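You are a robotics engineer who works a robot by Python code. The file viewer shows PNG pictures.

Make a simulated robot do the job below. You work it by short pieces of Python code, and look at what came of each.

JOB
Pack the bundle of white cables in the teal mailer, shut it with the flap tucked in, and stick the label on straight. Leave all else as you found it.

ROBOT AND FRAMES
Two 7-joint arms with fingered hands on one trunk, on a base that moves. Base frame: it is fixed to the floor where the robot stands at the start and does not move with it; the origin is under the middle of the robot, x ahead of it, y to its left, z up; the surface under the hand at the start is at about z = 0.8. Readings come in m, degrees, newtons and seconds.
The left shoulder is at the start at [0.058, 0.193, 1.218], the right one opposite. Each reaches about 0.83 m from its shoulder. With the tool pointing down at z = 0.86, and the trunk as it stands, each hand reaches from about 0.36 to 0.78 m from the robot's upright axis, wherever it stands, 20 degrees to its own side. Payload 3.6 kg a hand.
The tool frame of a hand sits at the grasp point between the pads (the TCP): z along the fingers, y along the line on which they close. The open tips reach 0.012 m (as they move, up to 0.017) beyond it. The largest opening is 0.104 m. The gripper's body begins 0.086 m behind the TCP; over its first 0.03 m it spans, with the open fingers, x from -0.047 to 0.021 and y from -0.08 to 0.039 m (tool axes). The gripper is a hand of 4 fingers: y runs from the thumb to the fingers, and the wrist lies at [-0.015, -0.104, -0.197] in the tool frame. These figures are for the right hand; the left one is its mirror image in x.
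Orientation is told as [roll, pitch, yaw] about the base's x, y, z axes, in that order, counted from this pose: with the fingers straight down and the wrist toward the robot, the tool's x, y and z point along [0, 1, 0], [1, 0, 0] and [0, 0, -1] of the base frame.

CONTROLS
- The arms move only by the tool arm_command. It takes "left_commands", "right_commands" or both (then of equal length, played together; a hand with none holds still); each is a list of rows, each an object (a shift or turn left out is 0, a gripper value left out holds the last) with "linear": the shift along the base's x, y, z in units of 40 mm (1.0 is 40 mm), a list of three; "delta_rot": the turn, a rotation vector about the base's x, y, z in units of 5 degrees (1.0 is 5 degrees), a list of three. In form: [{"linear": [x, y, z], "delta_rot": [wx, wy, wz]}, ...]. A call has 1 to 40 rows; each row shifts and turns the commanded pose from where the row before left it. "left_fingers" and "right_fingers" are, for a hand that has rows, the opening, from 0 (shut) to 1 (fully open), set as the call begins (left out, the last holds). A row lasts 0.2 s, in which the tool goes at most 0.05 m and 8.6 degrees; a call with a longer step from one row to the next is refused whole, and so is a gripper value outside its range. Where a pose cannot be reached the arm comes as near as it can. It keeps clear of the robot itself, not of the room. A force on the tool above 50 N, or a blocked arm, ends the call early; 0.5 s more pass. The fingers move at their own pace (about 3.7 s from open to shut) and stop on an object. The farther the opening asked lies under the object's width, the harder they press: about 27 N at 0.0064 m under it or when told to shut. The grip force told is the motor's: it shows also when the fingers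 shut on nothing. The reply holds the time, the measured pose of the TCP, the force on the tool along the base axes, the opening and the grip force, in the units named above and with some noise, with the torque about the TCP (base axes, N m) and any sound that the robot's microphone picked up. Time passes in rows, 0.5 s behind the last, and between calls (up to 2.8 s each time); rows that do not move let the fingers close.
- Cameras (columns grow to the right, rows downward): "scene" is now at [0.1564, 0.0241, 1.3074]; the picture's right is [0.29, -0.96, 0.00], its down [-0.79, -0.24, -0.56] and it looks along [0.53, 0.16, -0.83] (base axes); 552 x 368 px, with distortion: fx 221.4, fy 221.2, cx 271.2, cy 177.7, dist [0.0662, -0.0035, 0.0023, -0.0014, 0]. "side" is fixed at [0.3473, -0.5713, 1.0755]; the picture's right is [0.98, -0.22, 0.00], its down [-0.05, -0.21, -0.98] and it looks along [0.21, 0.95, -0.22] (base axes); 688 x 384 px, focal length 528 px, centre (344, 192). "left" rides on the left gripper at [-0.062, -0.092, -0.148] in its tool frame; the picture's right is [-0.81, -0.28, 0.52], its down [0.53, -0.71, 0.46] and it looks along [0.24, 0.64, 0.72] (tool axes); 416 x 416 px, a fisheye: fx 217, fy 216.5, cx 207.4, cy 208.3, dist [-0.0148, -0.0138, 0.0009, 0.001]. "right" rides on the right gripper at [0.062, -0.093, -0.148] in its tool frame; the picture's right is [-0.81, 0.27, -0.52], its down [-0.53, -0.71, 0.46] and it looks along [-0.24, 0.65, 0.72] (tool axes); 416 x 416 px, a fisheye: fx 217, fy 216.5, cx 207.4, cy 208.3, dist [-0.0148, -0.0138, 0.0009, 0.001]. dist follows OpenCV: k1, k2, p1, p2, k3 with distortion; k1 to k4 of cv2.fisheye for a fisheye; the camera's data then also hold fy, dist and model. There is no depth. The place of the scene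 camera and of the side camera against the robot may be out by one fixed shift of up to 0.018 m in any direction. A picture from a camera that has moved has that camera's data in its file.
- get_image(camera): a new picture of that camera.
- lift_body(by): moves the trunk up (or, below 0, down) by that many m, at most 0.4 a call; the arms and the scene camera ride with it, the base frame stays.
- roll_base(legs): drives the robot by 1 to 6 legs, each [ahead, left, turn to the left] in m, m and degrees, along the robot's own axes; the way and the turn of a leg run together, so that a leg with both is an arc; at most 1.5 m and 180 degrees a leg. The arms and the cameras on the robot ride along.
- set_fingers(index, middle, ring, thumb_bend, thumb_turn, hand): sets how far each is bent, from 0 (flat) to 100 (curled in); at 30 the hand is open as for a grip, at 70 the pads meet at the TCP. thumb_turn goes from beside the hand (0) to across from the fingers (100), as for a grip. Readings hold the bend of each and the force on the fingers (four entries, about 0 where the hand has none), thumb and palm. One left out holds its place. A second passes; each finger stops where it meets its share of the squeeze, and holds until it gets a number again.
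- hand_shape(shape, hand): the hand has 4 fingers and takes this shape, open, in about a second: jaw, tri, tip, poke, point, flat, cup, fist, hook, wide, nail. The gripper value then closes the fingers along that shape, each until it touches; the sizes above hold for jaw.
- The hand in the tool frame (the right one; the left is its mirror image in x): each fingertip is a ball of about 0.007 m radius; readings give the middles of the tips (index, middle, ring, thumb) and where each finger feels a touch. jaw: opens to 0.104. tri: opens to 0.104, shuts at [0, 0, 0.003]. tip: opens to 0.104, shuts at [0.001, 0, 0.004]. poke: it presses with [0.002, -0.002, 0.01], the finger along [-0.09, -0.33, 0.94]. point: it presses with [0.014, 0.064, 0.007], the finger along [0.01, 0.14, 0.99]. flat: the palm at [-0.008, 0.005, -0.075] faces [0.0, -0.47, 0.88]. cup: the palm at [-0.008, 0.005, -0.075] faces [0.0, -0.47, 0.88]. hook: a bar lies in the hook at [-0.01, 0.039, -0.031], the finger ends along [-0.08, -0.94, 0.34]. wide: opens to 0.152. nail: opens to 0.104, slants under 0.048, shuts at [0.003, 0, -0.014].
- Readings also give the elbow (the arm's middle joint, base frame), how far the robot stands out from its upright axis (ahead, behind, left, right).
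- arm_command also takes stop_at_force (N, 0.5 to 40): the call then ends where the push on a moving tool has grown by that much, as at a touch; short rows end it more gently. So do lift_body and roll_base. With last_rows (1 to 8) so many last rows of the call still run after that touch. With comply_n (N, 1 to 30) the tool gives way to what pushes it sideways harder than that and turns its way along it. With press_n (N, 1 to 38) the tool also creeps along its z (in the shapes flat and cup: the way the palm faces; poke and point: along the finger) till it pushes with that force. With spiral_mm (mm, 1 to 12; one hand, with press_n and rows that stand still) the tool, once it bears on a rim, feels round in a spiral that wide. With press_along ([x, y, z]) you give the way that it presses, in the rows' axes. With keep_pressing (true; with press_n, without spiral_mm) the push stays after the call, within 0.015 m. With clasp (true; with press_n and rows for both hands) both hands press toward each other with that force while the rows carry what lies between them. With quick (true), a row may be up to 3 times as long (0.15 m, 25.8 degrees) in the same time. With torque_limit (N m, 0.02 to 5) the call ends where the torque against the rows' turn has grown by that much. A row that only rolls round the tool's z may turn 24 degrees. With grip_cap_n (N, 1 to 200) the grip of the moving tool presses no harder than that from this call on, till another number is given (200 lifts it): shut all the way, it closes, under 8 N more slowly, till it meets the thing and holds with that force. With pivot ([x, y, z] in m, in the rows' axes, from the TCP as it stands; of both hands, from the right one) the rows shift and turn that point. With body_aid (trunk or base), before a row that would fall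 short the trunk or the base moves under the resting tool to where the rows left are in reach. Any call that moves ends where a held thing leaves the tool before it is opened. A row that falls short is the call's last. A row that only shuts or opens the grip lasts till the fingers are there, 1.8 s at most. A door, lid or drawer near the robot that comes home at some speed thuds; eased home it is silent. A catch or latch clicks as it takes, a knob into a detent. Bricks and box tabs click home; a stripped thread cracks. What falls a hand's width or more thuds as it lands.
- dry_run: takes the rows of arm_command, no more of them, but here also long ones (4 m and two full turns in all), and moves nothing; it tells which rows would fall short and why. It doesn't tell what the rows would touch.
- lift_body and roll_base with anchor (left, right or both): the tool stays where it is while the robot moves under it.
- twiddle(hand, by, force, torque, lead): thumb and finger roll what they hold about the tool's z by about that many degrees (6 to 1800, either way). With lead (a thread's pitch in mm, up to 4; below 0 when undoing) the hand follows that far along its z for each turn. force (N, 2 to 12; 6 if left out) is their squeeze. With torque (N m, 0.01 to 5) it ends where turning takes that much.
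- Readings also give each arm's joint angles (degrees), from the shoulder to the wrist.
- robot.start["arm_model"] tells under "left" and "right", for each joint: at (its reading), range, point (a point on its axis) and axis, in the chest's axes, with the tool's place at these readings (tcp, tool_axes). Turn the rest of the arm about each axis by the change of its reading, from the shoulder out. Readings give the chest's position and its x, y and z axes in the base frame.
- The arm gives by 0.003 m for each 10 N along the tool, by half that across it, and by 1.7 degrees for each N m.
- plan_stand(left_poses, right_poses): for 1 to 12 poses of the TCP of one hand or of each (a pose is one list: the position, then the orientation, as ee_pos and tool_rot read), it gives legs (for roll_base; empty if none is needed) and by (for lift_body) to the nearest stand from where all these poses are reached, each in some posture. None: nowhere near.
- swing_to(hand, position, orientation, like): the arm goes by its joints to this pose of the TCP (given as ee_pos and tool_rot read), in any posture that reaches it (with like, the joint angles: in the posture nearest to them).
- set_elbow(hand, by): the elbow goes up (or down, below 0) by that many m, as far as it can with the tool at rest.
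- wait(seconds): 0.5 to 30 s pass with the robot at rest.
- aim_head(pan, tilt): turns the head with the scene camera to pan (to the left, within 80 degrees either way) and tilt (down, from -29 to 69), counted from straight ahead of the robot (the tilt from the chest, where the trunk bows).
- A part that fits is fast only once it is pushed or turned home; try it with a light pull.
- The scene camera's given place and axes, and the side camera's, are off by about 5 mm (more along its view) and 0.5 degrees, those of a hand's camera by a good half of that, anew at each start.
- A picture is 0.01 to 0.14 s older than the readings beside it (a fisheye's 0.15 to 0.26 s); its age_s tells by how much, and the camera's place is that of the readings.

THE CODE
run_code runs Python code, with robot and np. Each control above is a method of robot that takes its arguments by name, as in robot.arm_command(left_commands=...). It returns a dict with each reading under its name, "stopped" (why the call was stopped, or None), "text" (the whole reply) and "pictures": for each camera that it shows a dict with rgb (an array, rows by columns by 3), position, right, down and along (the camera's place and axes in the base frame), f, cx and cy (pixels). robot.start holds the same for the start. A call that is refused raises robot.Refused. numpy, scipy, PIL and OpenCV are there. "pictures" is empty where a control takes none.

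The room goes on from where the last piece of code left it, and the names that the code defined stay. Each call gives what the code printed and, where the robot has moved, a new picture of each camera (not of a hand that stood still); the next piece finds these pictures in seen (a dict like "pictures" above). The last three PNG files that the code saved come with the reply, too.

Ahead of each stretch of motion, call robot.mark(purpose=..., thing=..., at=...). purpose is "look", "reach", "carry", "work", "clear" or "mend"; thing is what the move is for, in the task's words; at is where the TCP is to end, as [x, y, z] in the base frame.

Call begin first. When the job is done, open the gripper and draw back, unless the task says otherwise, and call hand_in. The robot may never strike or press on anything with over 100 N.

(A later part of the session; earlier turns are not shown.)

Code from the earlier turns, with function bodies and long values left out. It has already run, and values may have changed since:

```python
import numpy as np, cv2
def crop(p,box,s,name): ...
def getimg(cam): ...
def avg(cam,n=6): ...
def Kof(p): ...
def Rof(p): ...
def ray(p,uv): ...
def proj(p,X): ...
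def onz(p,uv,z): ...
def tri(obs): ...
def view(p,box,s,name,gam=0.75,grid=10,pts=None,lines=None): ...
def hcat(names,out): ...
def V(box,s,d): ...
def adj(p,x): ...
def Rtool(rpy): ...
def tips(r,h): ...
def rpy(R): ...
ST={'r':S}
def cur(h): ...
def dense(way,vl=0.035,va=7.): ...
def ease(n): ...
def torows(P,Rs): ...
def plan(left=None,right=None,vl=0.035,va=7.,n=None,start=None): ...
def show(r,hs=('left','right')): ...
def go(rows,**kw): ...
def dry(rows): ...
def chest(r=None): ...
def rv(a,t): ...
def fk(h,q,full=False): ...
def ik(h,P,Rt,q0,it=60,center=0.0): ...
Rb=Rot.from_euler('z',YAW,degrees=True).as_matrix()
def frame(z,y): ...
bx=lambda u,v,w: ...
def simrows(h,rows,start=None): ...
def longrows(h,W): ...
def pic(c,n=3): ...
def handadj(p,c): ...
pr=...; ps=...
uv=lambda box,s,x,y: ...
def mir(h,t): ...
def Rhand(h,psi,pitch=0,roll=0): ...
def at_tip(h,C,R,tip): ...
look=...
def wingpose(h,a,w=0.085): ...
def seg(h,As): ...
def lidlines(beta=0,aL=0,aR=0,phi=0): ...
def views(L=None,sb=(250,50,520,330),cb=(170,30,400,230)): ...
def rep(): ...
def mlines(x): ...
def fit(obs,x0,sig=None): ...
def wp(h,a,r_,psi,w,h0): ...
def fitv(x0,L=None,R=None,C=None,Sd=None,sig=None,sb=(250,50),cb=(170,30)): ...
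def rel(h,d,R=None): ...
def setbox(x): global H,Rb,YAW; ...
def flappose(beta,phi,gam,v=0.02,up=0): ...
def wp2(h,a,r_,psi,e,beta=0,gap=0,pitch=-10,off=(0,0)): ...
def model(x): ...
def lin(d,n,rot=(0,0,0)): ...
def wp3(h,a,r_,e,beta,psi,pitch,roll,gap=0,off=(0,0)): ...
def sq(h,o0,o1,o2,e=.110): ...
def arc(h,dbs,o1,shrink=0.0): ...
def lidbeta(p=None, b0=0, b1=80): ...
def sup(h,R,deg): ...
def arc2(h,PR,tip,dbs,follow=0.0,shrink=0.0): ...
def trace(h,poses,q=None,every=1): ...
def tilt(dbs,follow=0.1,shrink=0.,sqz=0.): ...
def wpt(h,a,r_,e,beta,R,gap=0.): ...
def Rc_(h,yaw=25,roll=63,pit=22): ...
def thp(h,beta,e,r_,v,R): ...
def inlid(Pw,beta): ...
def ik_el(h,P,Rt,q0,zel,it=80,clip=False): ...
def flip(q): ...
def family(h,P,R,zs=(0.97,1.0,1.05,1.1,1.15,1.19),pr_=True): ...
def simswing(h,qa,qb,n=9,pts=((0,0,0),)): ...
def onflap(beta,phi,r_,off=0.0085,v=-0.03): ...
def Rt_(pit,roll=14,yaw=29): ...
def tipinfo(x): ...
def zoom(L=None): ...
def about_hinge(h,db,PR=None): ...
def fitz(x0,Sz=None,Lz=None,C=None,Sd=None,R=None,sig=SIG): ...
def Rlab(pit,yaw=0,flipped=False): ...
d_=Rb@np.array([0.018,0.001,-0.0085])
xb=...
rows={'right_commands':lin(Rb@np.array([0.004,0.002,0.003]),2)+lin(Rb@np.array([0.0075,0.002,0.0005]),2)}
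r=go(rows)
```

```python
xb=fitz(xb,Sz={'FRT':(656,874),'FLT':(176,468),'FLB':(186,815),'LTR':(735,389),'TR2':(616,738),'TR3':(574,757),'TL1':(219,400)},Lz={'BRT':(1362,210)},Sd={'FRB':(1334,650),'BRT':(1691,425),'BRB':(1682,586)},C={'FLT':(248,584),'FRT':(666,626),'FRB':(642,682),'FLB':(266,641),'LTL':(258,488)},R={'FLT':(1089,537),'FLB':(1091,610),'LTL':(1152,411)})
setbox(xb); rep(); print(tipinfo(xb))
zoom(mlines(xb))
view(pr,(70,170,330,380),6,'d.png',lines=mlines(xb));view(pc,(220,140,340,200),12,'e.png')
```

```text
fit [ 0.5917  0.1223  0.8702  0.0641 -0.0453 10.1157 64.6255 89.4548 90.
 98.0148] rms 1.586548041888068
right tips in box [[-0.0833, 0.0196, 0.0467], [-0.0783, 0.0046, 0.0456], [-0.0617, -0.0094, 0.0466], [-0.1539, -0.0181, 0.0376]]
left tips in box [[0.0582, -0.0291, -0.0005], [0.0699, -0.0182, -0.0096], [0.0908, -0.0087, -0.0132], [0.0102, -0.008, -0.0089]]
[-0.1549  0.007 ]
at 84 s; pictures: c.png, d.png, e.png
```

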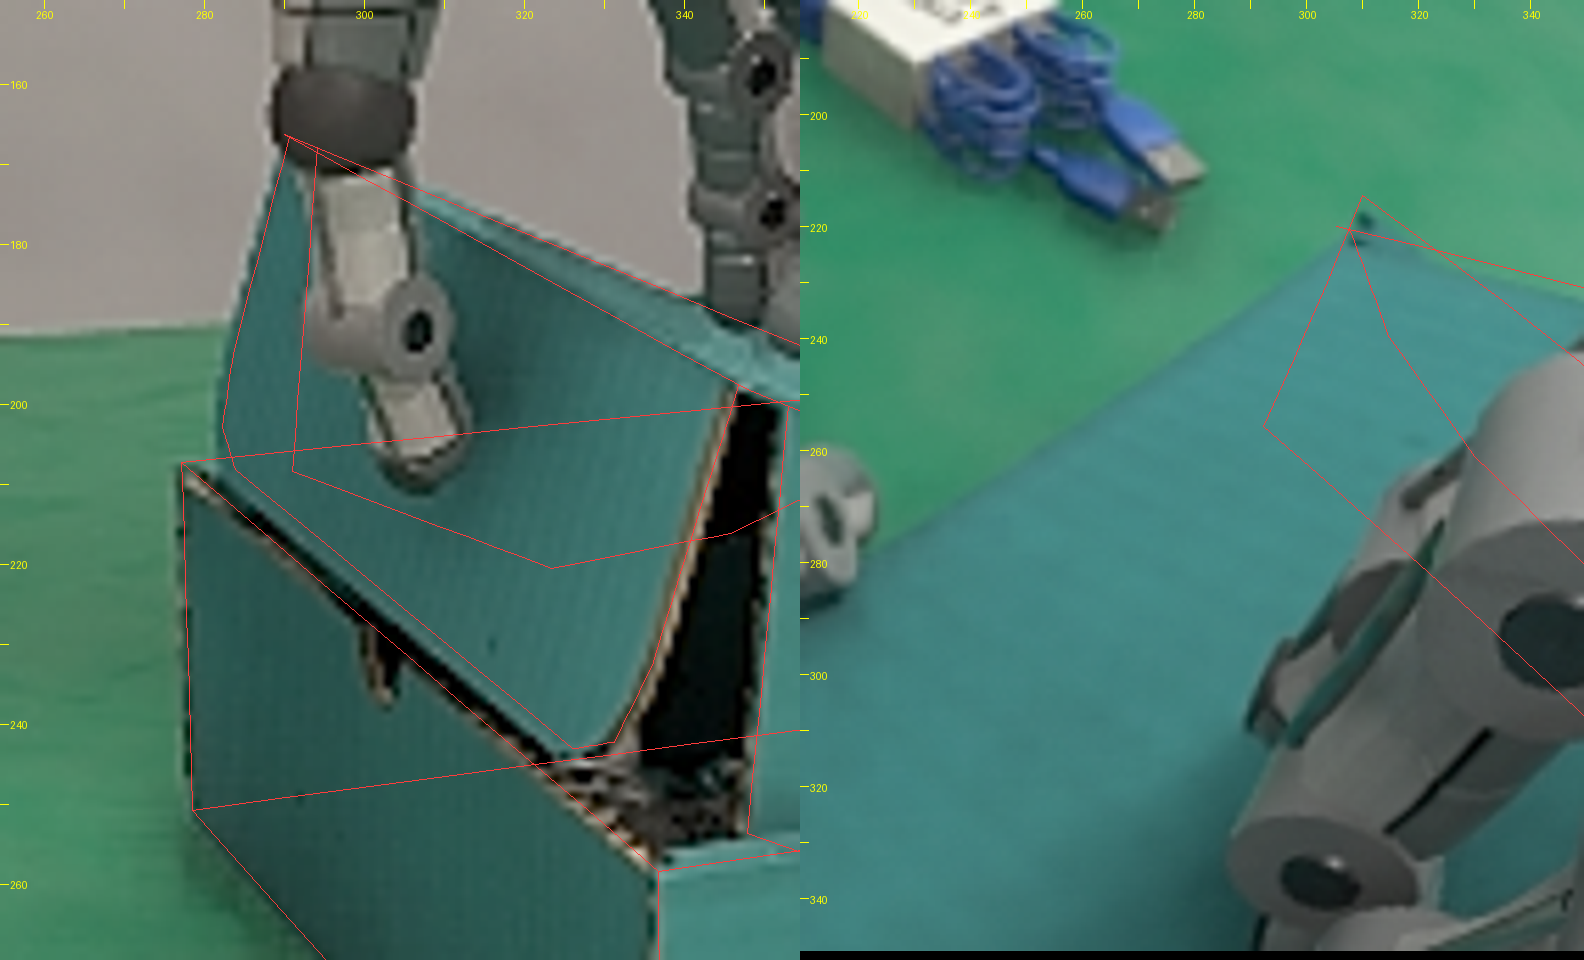

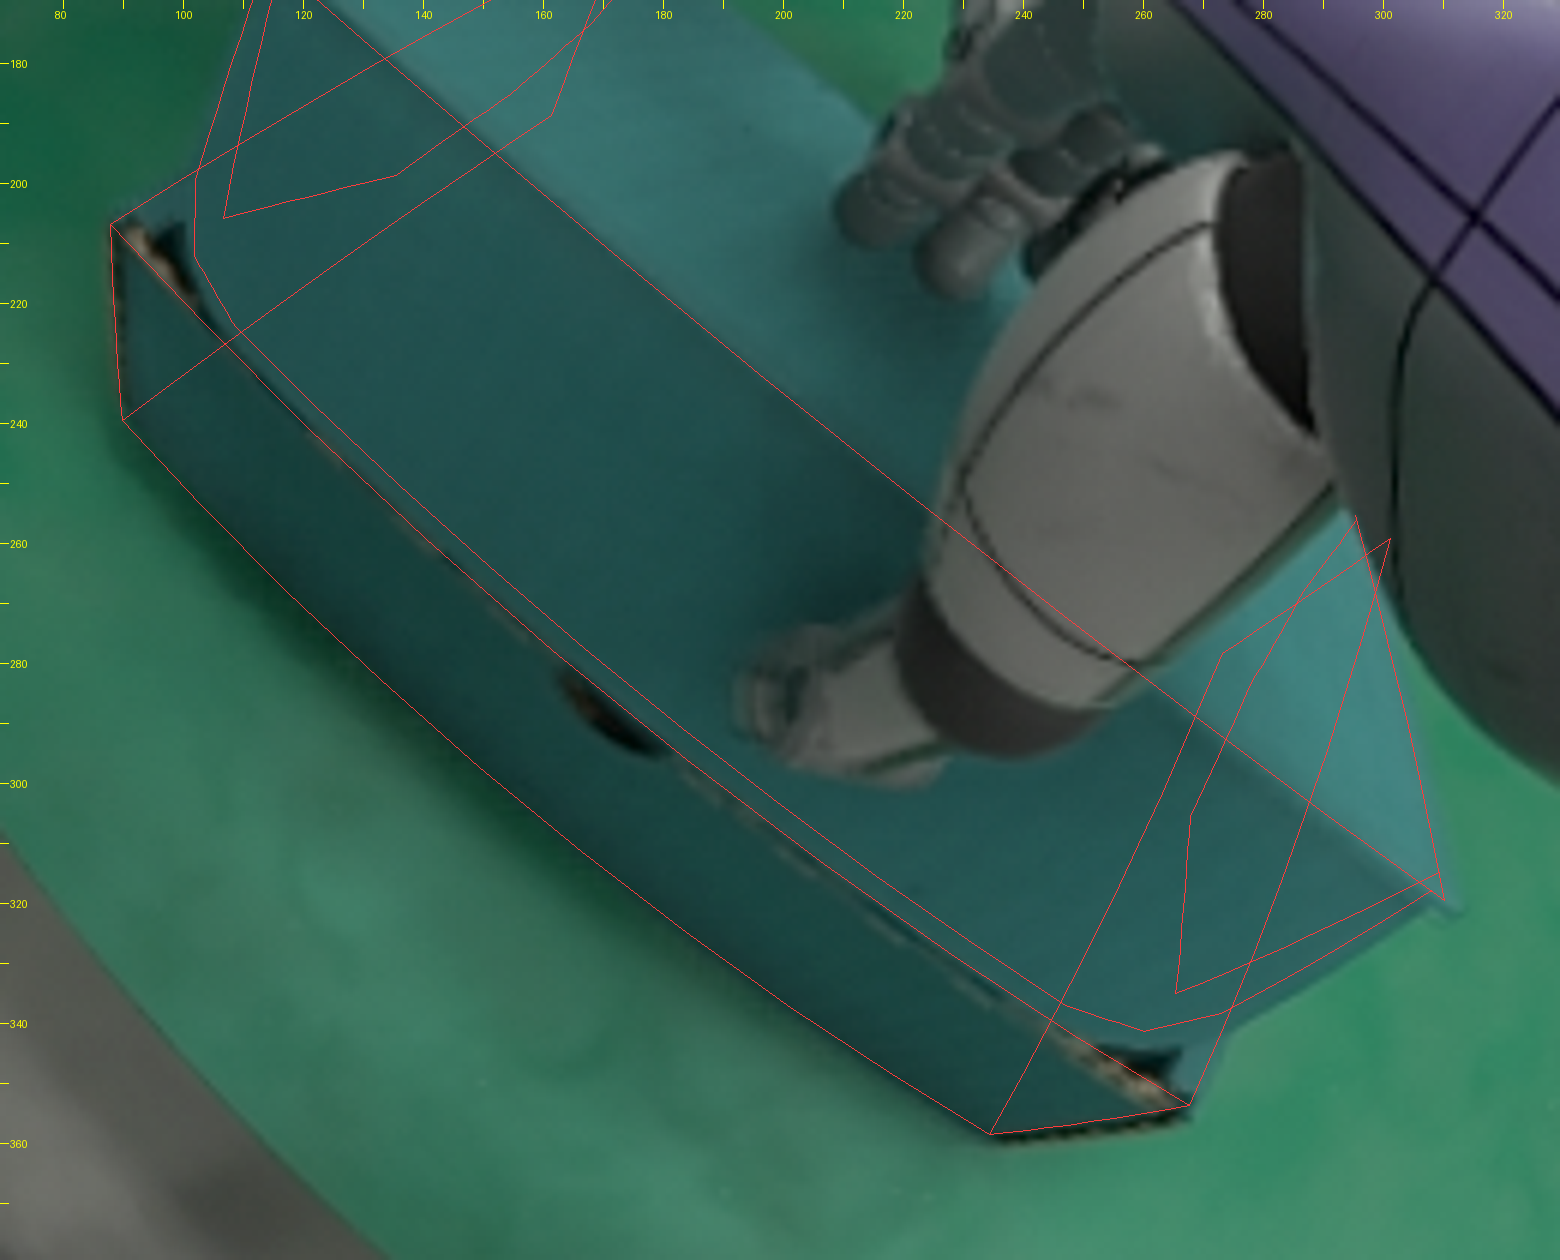

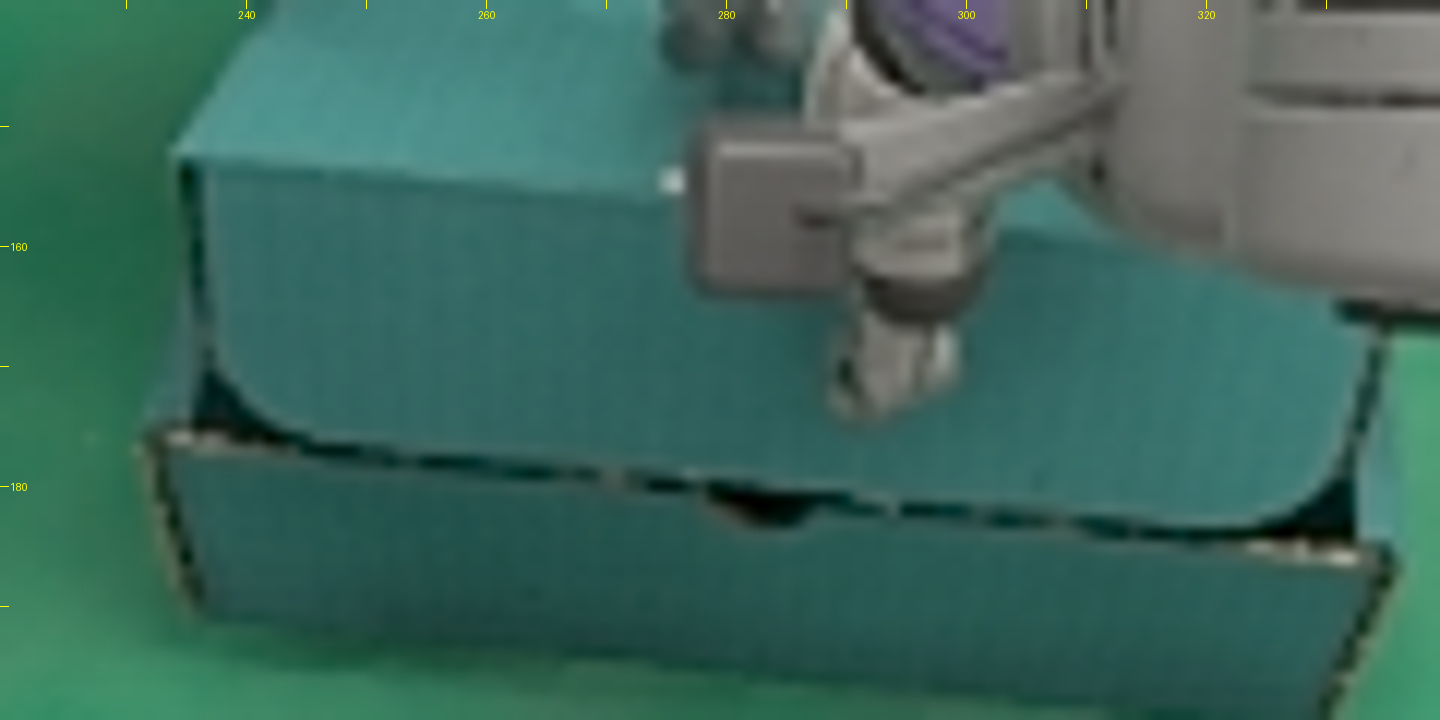

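```python
rows={'right_commands':lin(Rb@np.array([0.0065,0.005,0.0]),2),'left_commands':lin(Rb@np.array([-0.003,0.0,0.0]),2)}
d=dry(rows)
r=go(rows); rep(); print(r['right_fingertips'],r['left_fingertips'])
look(); views(mlines(xb),sb=(200,100,470,330)); zoom(None); view(pr,(70,170,330,380),6,'d.png')
```

```text
2 rows: every row is in reach
left fingertips at the last pose, as now bent (base frame): [[0.652, 0.103, 0.868], [0.661, 0.116, 0.859], [0.681, 0.13, 0.855], [0.601, 0.115, 0.86]]
right fingertips at the last pose, as now bent (base frame): [[0.514, 0.133, 0.918], [0.521, 0.119, 0.916], [0.539, 0.108, 0.917], [0.451, 0.082, 0.908]]
t 84.8 stopped None
right ee_pos=[0.4722, 0.1065, 0.915] tool_rot=[10.1, -6.0, 27.9] contact_force=[-4.7, 0.9, 1.1] width=0.0694 gripper_force=2.4 finger forces=[0.1, 0.0, 0.0, 0.0, 5.4, 0.1] joint angles=[103.1, 20.9, -101.5, 107.8, -144.9, 54.5, -98.6]
left ee_pos=[0.6222, 0.1131, 0.8669] tool_rot=[-34.9, -7.2, -7.5] contact_force=[5.9, 2.6, 4.7] width=0.0352 gripper_force=4.7 finger forces=[0.0, 0.0, 0.1, 0.1, 8.0, 0.0] joint angles=[-65.7, 145.8, 43.3, 75.4, 72.4, 10.6, 72.7]
left_touch [None, None, None, [0.004, -0.0363, -0.0118]]
right_touch [None, None, None, [-0.0022, -0.0298, 0.0047]]
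left joints allow a turn about the tool's z of [0.0, 0.0]
right joints allow a turn about the tool's z of [340.0, -40.0]
right tips in box [[-0.076, 0.0264, 0.0459], [-0.0709, 0.0114, 0.0448], [-0.0543, -0.0026, 0.0459], [-0.1534, -0.0044, 0.0378]]
left tips in box [[0.0552, -0.0303, 0.0], [0.0669, -0.0194, -0.0091], [0.0878, -0.0098, -0.0126], [0.0107, -0.0088, -0.0077]]
[[0.0057, 0.0487, 0.0043], [-0.01, 0.0488, 0.0026], [-0.0282, 0.0604, -0.0005], [0.0002, -0.0348, 0.0027]] [[-0.0059, 0.0307, 0.0038], [0.0113, 0.0373, 0.004], [0.0272, 0.0537, -0.0002], [0.0007, -0.0188, 0.001]]
at 85 s; pictures: scene, right, left, side, b.png, c.png, d.png
```

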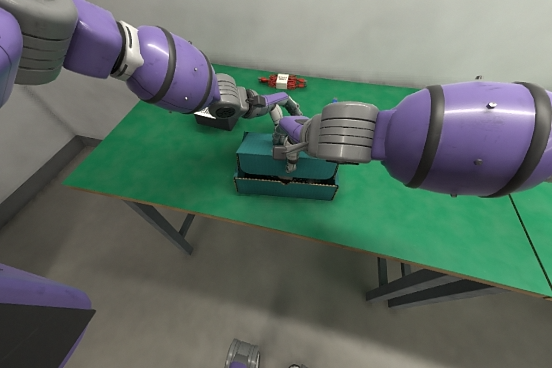

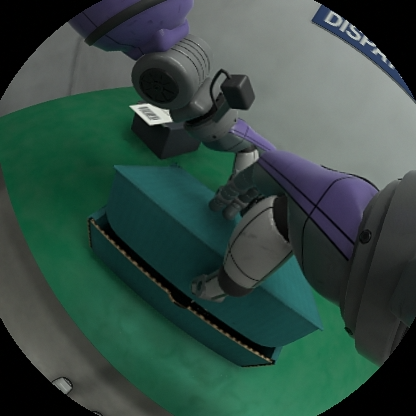

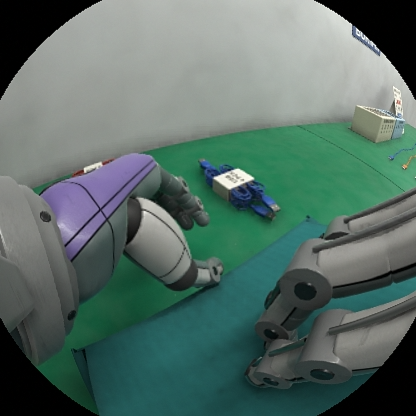

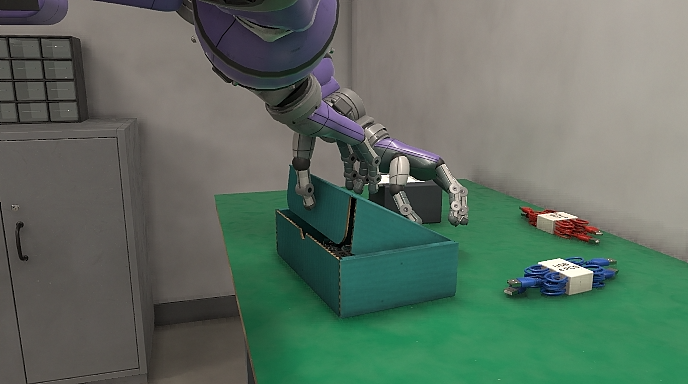

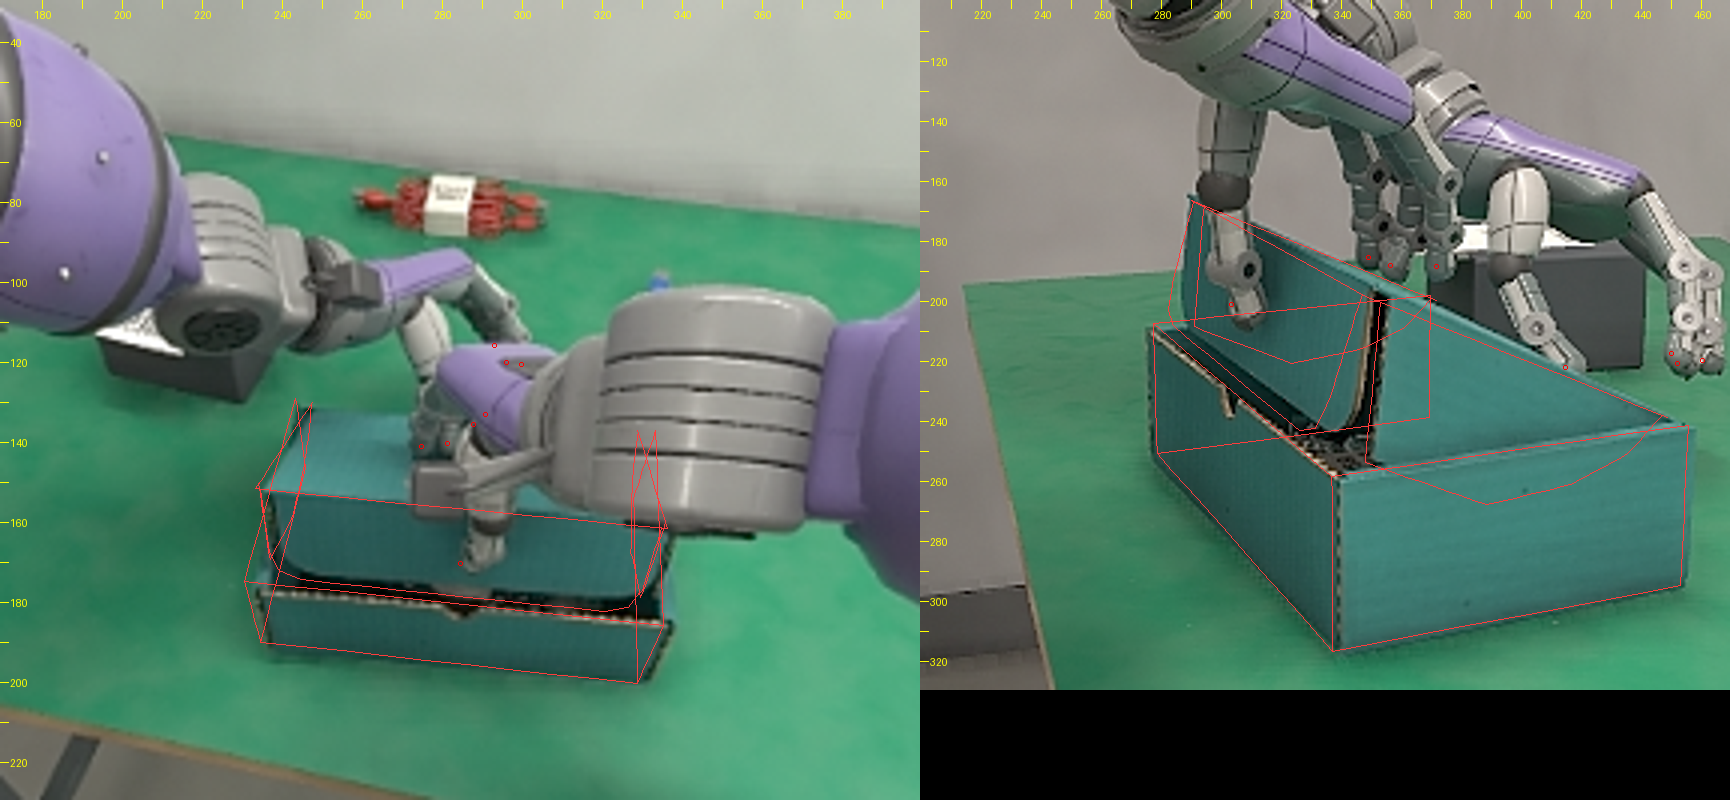

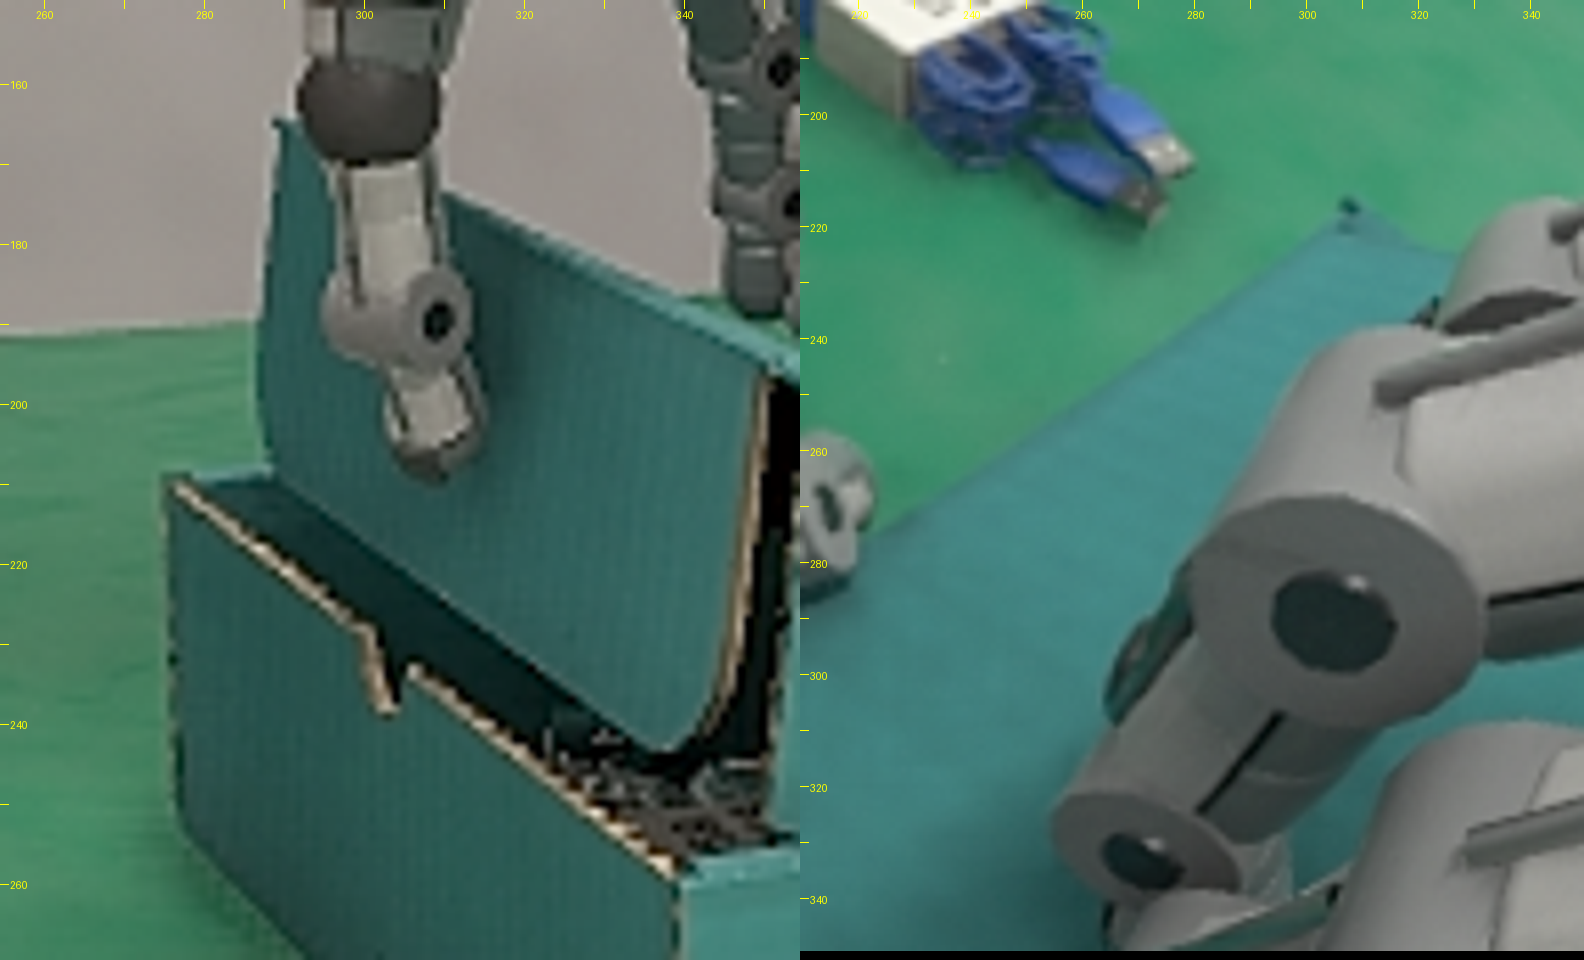

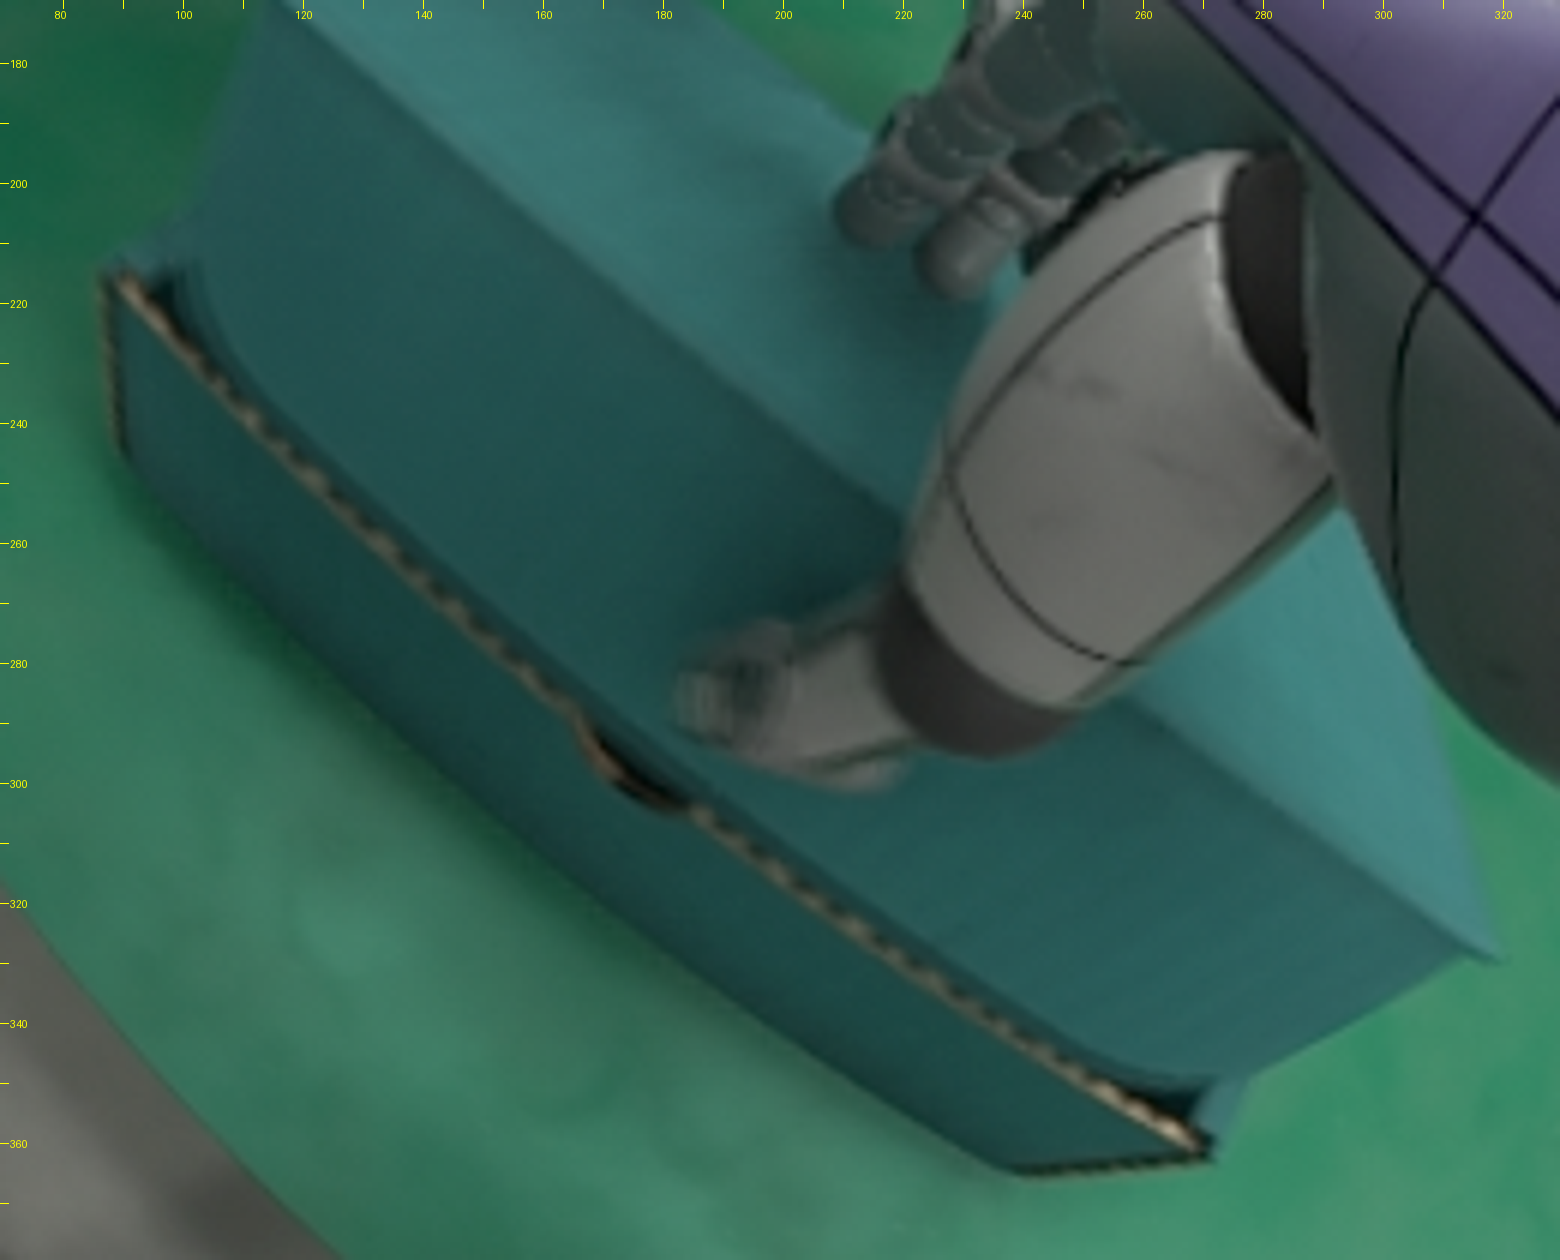

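```python
xb=fitz(xb,Sz={'FRT':(680,882),'FLT':(164,477),'FLB':(177,822),'LTR':(767,376),'LTL':(276,121),'TR2':(706,730),'TR3':(660,748),'TL1':(256,400)},Lz={'BRT':(1348,197)},Sd={'FRB':(1343,654),'BRT':(1695,425),'BRB':(1686,586)},C={'FLT':(254,590),'FRT':(674,624),'FRB':(650,681),'FLB':(272,647),'LTL':(263,484)})
setbox(xb); rep(); print(tipinfo(xb))
d_=Rb@np.array([-0.004,0.0,-0.020])
rows={'right_commands':lin(Rb@np.array([-0.001,0.0,-0.010]),2)+lin(Rb@np.array([-0.003,0.0,-0.010]),2)}
d=dry(rows)
robot.mark(purpose='work',thing='lid and flap of the teal mailer',at=list(map(float,cur('right')[0]+d_)))
r=go(rows); rep(); print(r['right_fingertips'],r['left_finger forces'])
look(); views(None,sb=(200,100,470,330))
```

```text
fit [  0.5901   0.1195   0.8704  -0.0864  -0.0449  11.4841  63.5068  89.4548
  90.     109.1251] rms 1.189188030333015
right tips in box [[-0.0732, 0.0307, 0.0459], [-0.0685, 0.0156, 0.0448], [-0.0522, 0.0012, 0.0459], [-0.1513, 0.0017, 0.0378]]
left tips in box [[0.0567, -0.0291, 0.0], [0.0686, -0.0185, -0.0091], [0.0897, -0.0094, -0.0126], [0.0127, -0.0066, -0.0077]]
[-0.1434  0.0074]
4 rows: every row is in reach
right fingertips at the last pose, as now bent (base frame): [[0.51, 0.132, 0.898], [0.517, 0.118, 0.896], [0.535, 0.107, 0.897], [0.445, 0.082, 0.887]]
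t 86.6 stopped None
right ee_pos=[0.4701, 0.1052, 0.8998] tool_rot=[9.9, -7.7, 27.8] contact_force=[-5.3, -0.6, 11.2] width=0.0691 gripper_force=10.1 finger forces=[0.1, 13.1, 0.0, 0.0, 6.3, 0.0] joint angles=[100.3, 21.2, -102.0, 108.0, -150.5, 54.3, -96.7]
left_touch [None, None, None, [0.0016, -0.0375, -0.0101]]
right_touch [None, [-0.0173, 0.0514, 0.0134], None, [-0.0054, -0.0312, 0.004]]
right joints allow a turn about the tool's z of [340.0, -50.0]
right tips in box [[-0.0773, 0.0291, 0.0336], [-0.0684, 0.0127, 0.0274], [-0.0546, 0.0002, 0.0326], [-0.1531, -0.004, 0.0202]]
left tips in box [[0.0559, -0.0298, -0.0004], [0.0678, -0.0191, -0.0096], [0.0889, -0.0101, -0.0132], [0.0092, -0.0083, -0.0082]]
[[0.0059, 0.047, 0.0026], [-0.0132, 0.0501, 0.006], [-0.0282, 0.0604, -0.0005], [-0.0048, -0.0361, 0.003]] [0.0, 0.0, 0.0, 0.1, 7.4, 0.0]
at 87 s; pictures: scene, right, side, a.png, b.png
```

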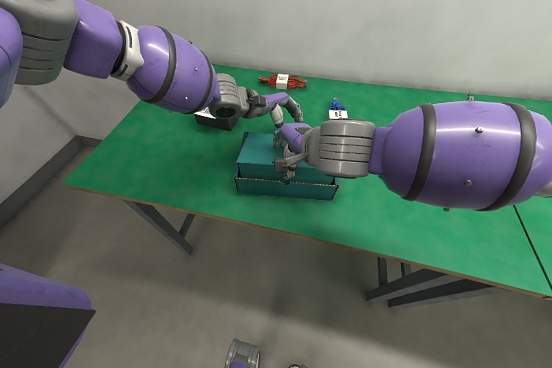

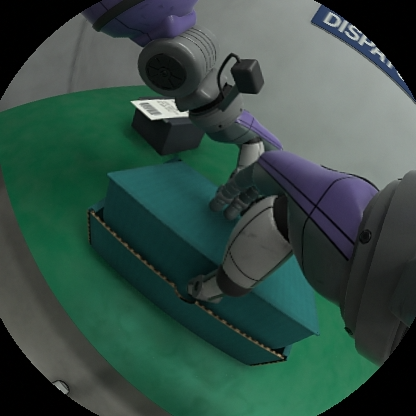

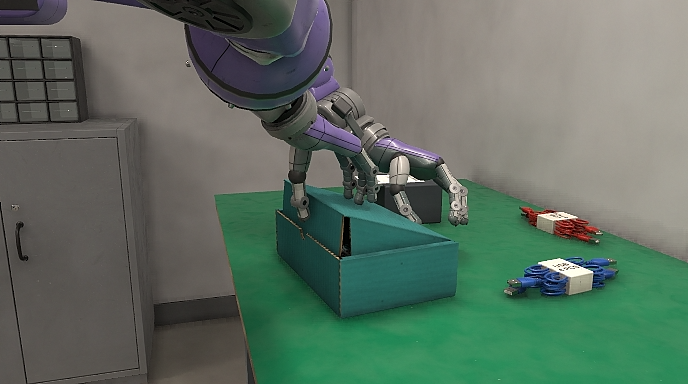

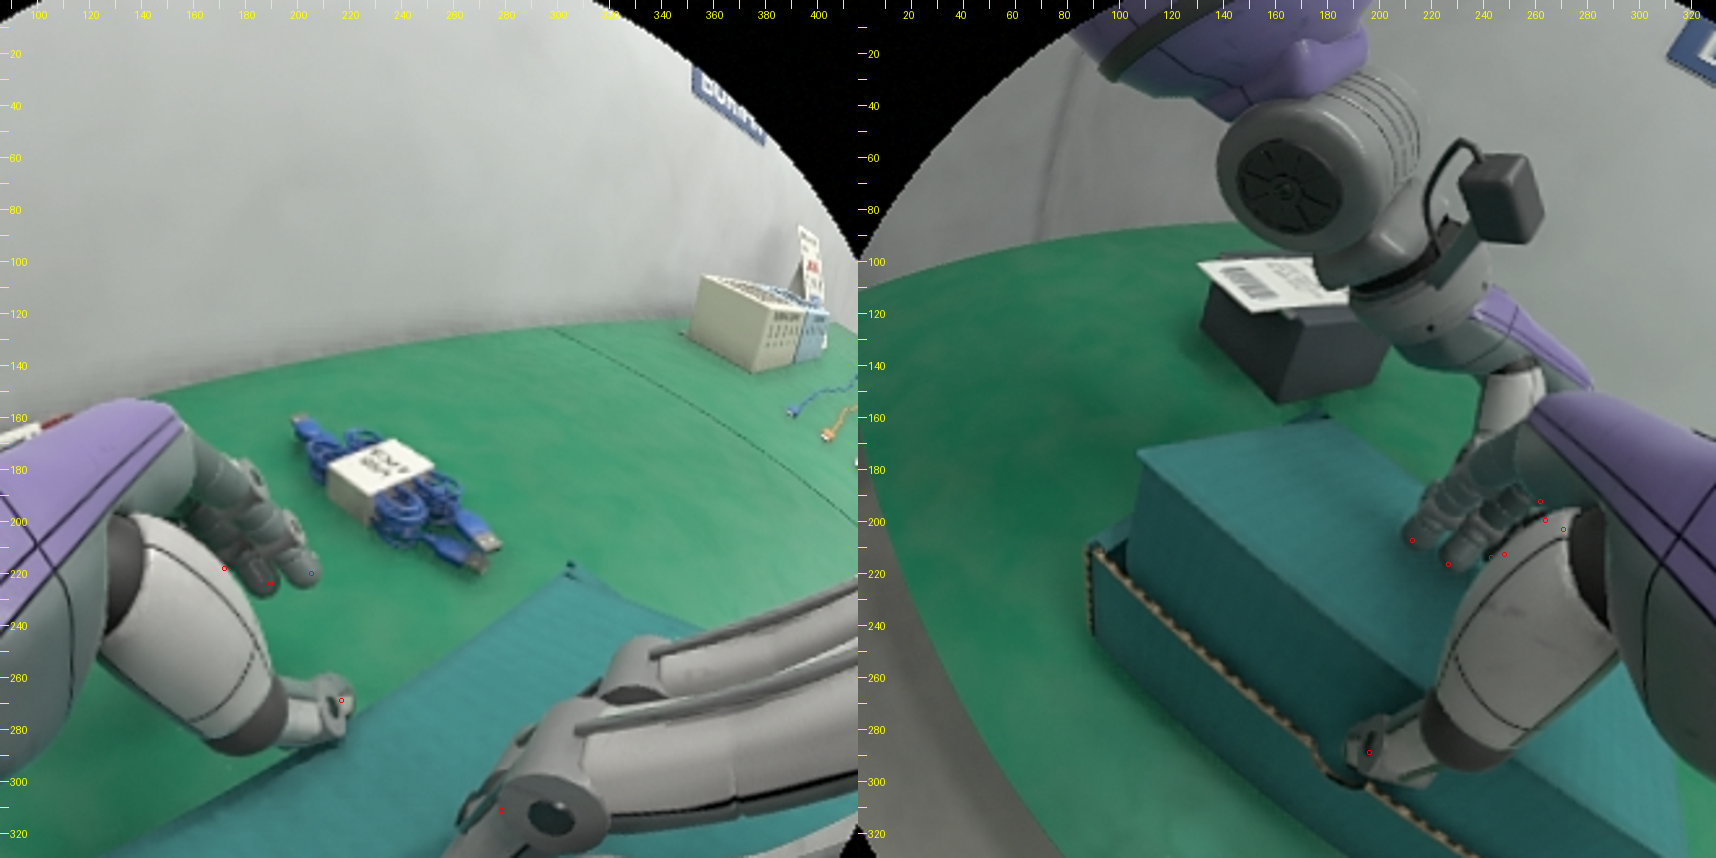

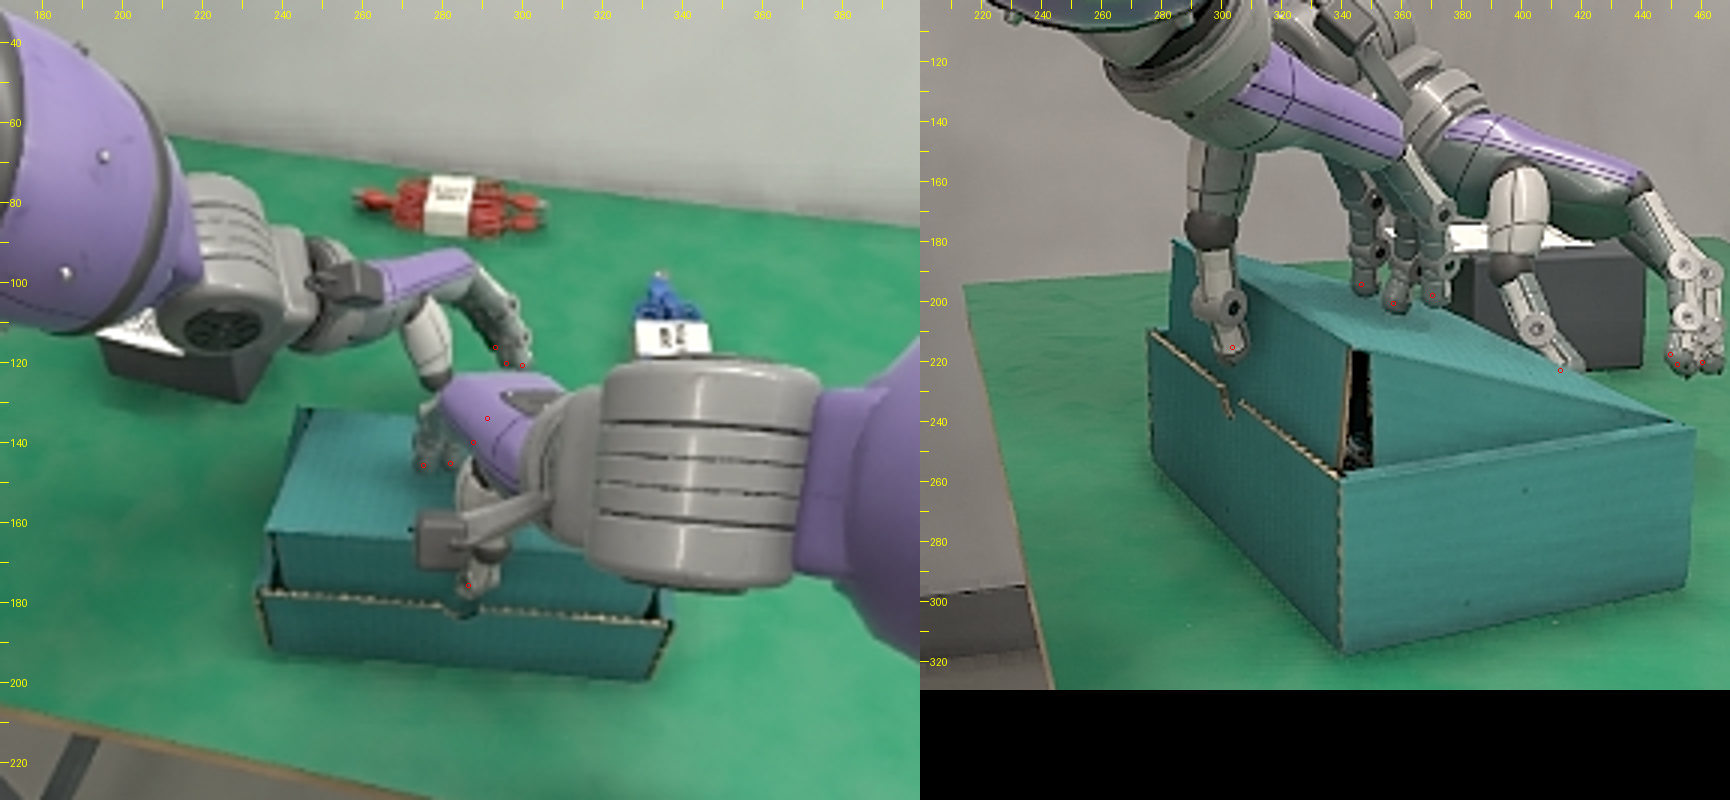

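```python
r=robot.set_fingers(thumb_bend=28,hand='right'); ST['r']=r; show(r); rep(); print(r['right_fingertips'])
look(); print(lidbeta(ps,50,95)); views(mlines(xb),sb=(200,100,470,330))
```

```text
t 88.0 stopped None
left ee_pos=[0.6222, 0.1124, 0.8673] tool_rot=[-35.1, -7.1, -7.4] contact_force=[2.5, -0.1, 8.5] width=0.0369 gripper_force=3.4 finger forces=[0.0, 0.0, 0.1, 0.0, 7.2, 0.1] joint angles=[-65.7, 145.7, 43.7, 75.7, 72.6, 10.2, 72.4]
right ee_pos=[0.4708, 0.1042, 0.8976] tool_rot=[10.0, -7.2, 28.3] contact_force=[2.0, 1.7, 4.1] width=0.0931 gripper_force=2.4 finger forces=[0.0, 4.6, 0.0, 0.0, 0.1, 0.0] joint angles=[100.5, 21.1, -102.2, 107.3, -149.4, 53.6, -97.5]
left_mean force [3.3, 0.63, 6.44]
left_touch [None, None, None, [0.0013, -0.0393, -0.011]]
right_mean force [-0.81, 0.78, 6.06]
right_touch [None, [-0.0176, 0.0493, 0.0143], None, None]
right tips in box [[-0.0757, 0.0289, 0.0299], [-0.0695, 0.0109, 0.0239], [-0.054, -0.0004, 0.0298], [-0.1772, -0.0092, 0.0186]]
left tips in box [[0.0566, -0.0298, 0.0004], [0.0684, -0.0191, -0.0088], [0.0895, -0.01, -0.0124], [0.0109, -0.0064, -0.006]]
[[0.0059, 0.0482, 0.0038], [-0.0139, 0.0482, 0.0065], [-0.0282, 0.0604, -0.0005], [-0.0008, -0.0605, 0.0003]]
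(np.int64(51), np.float64(63.0))
at 88 s; pictures: scene, right, side, a.png, b.png
```

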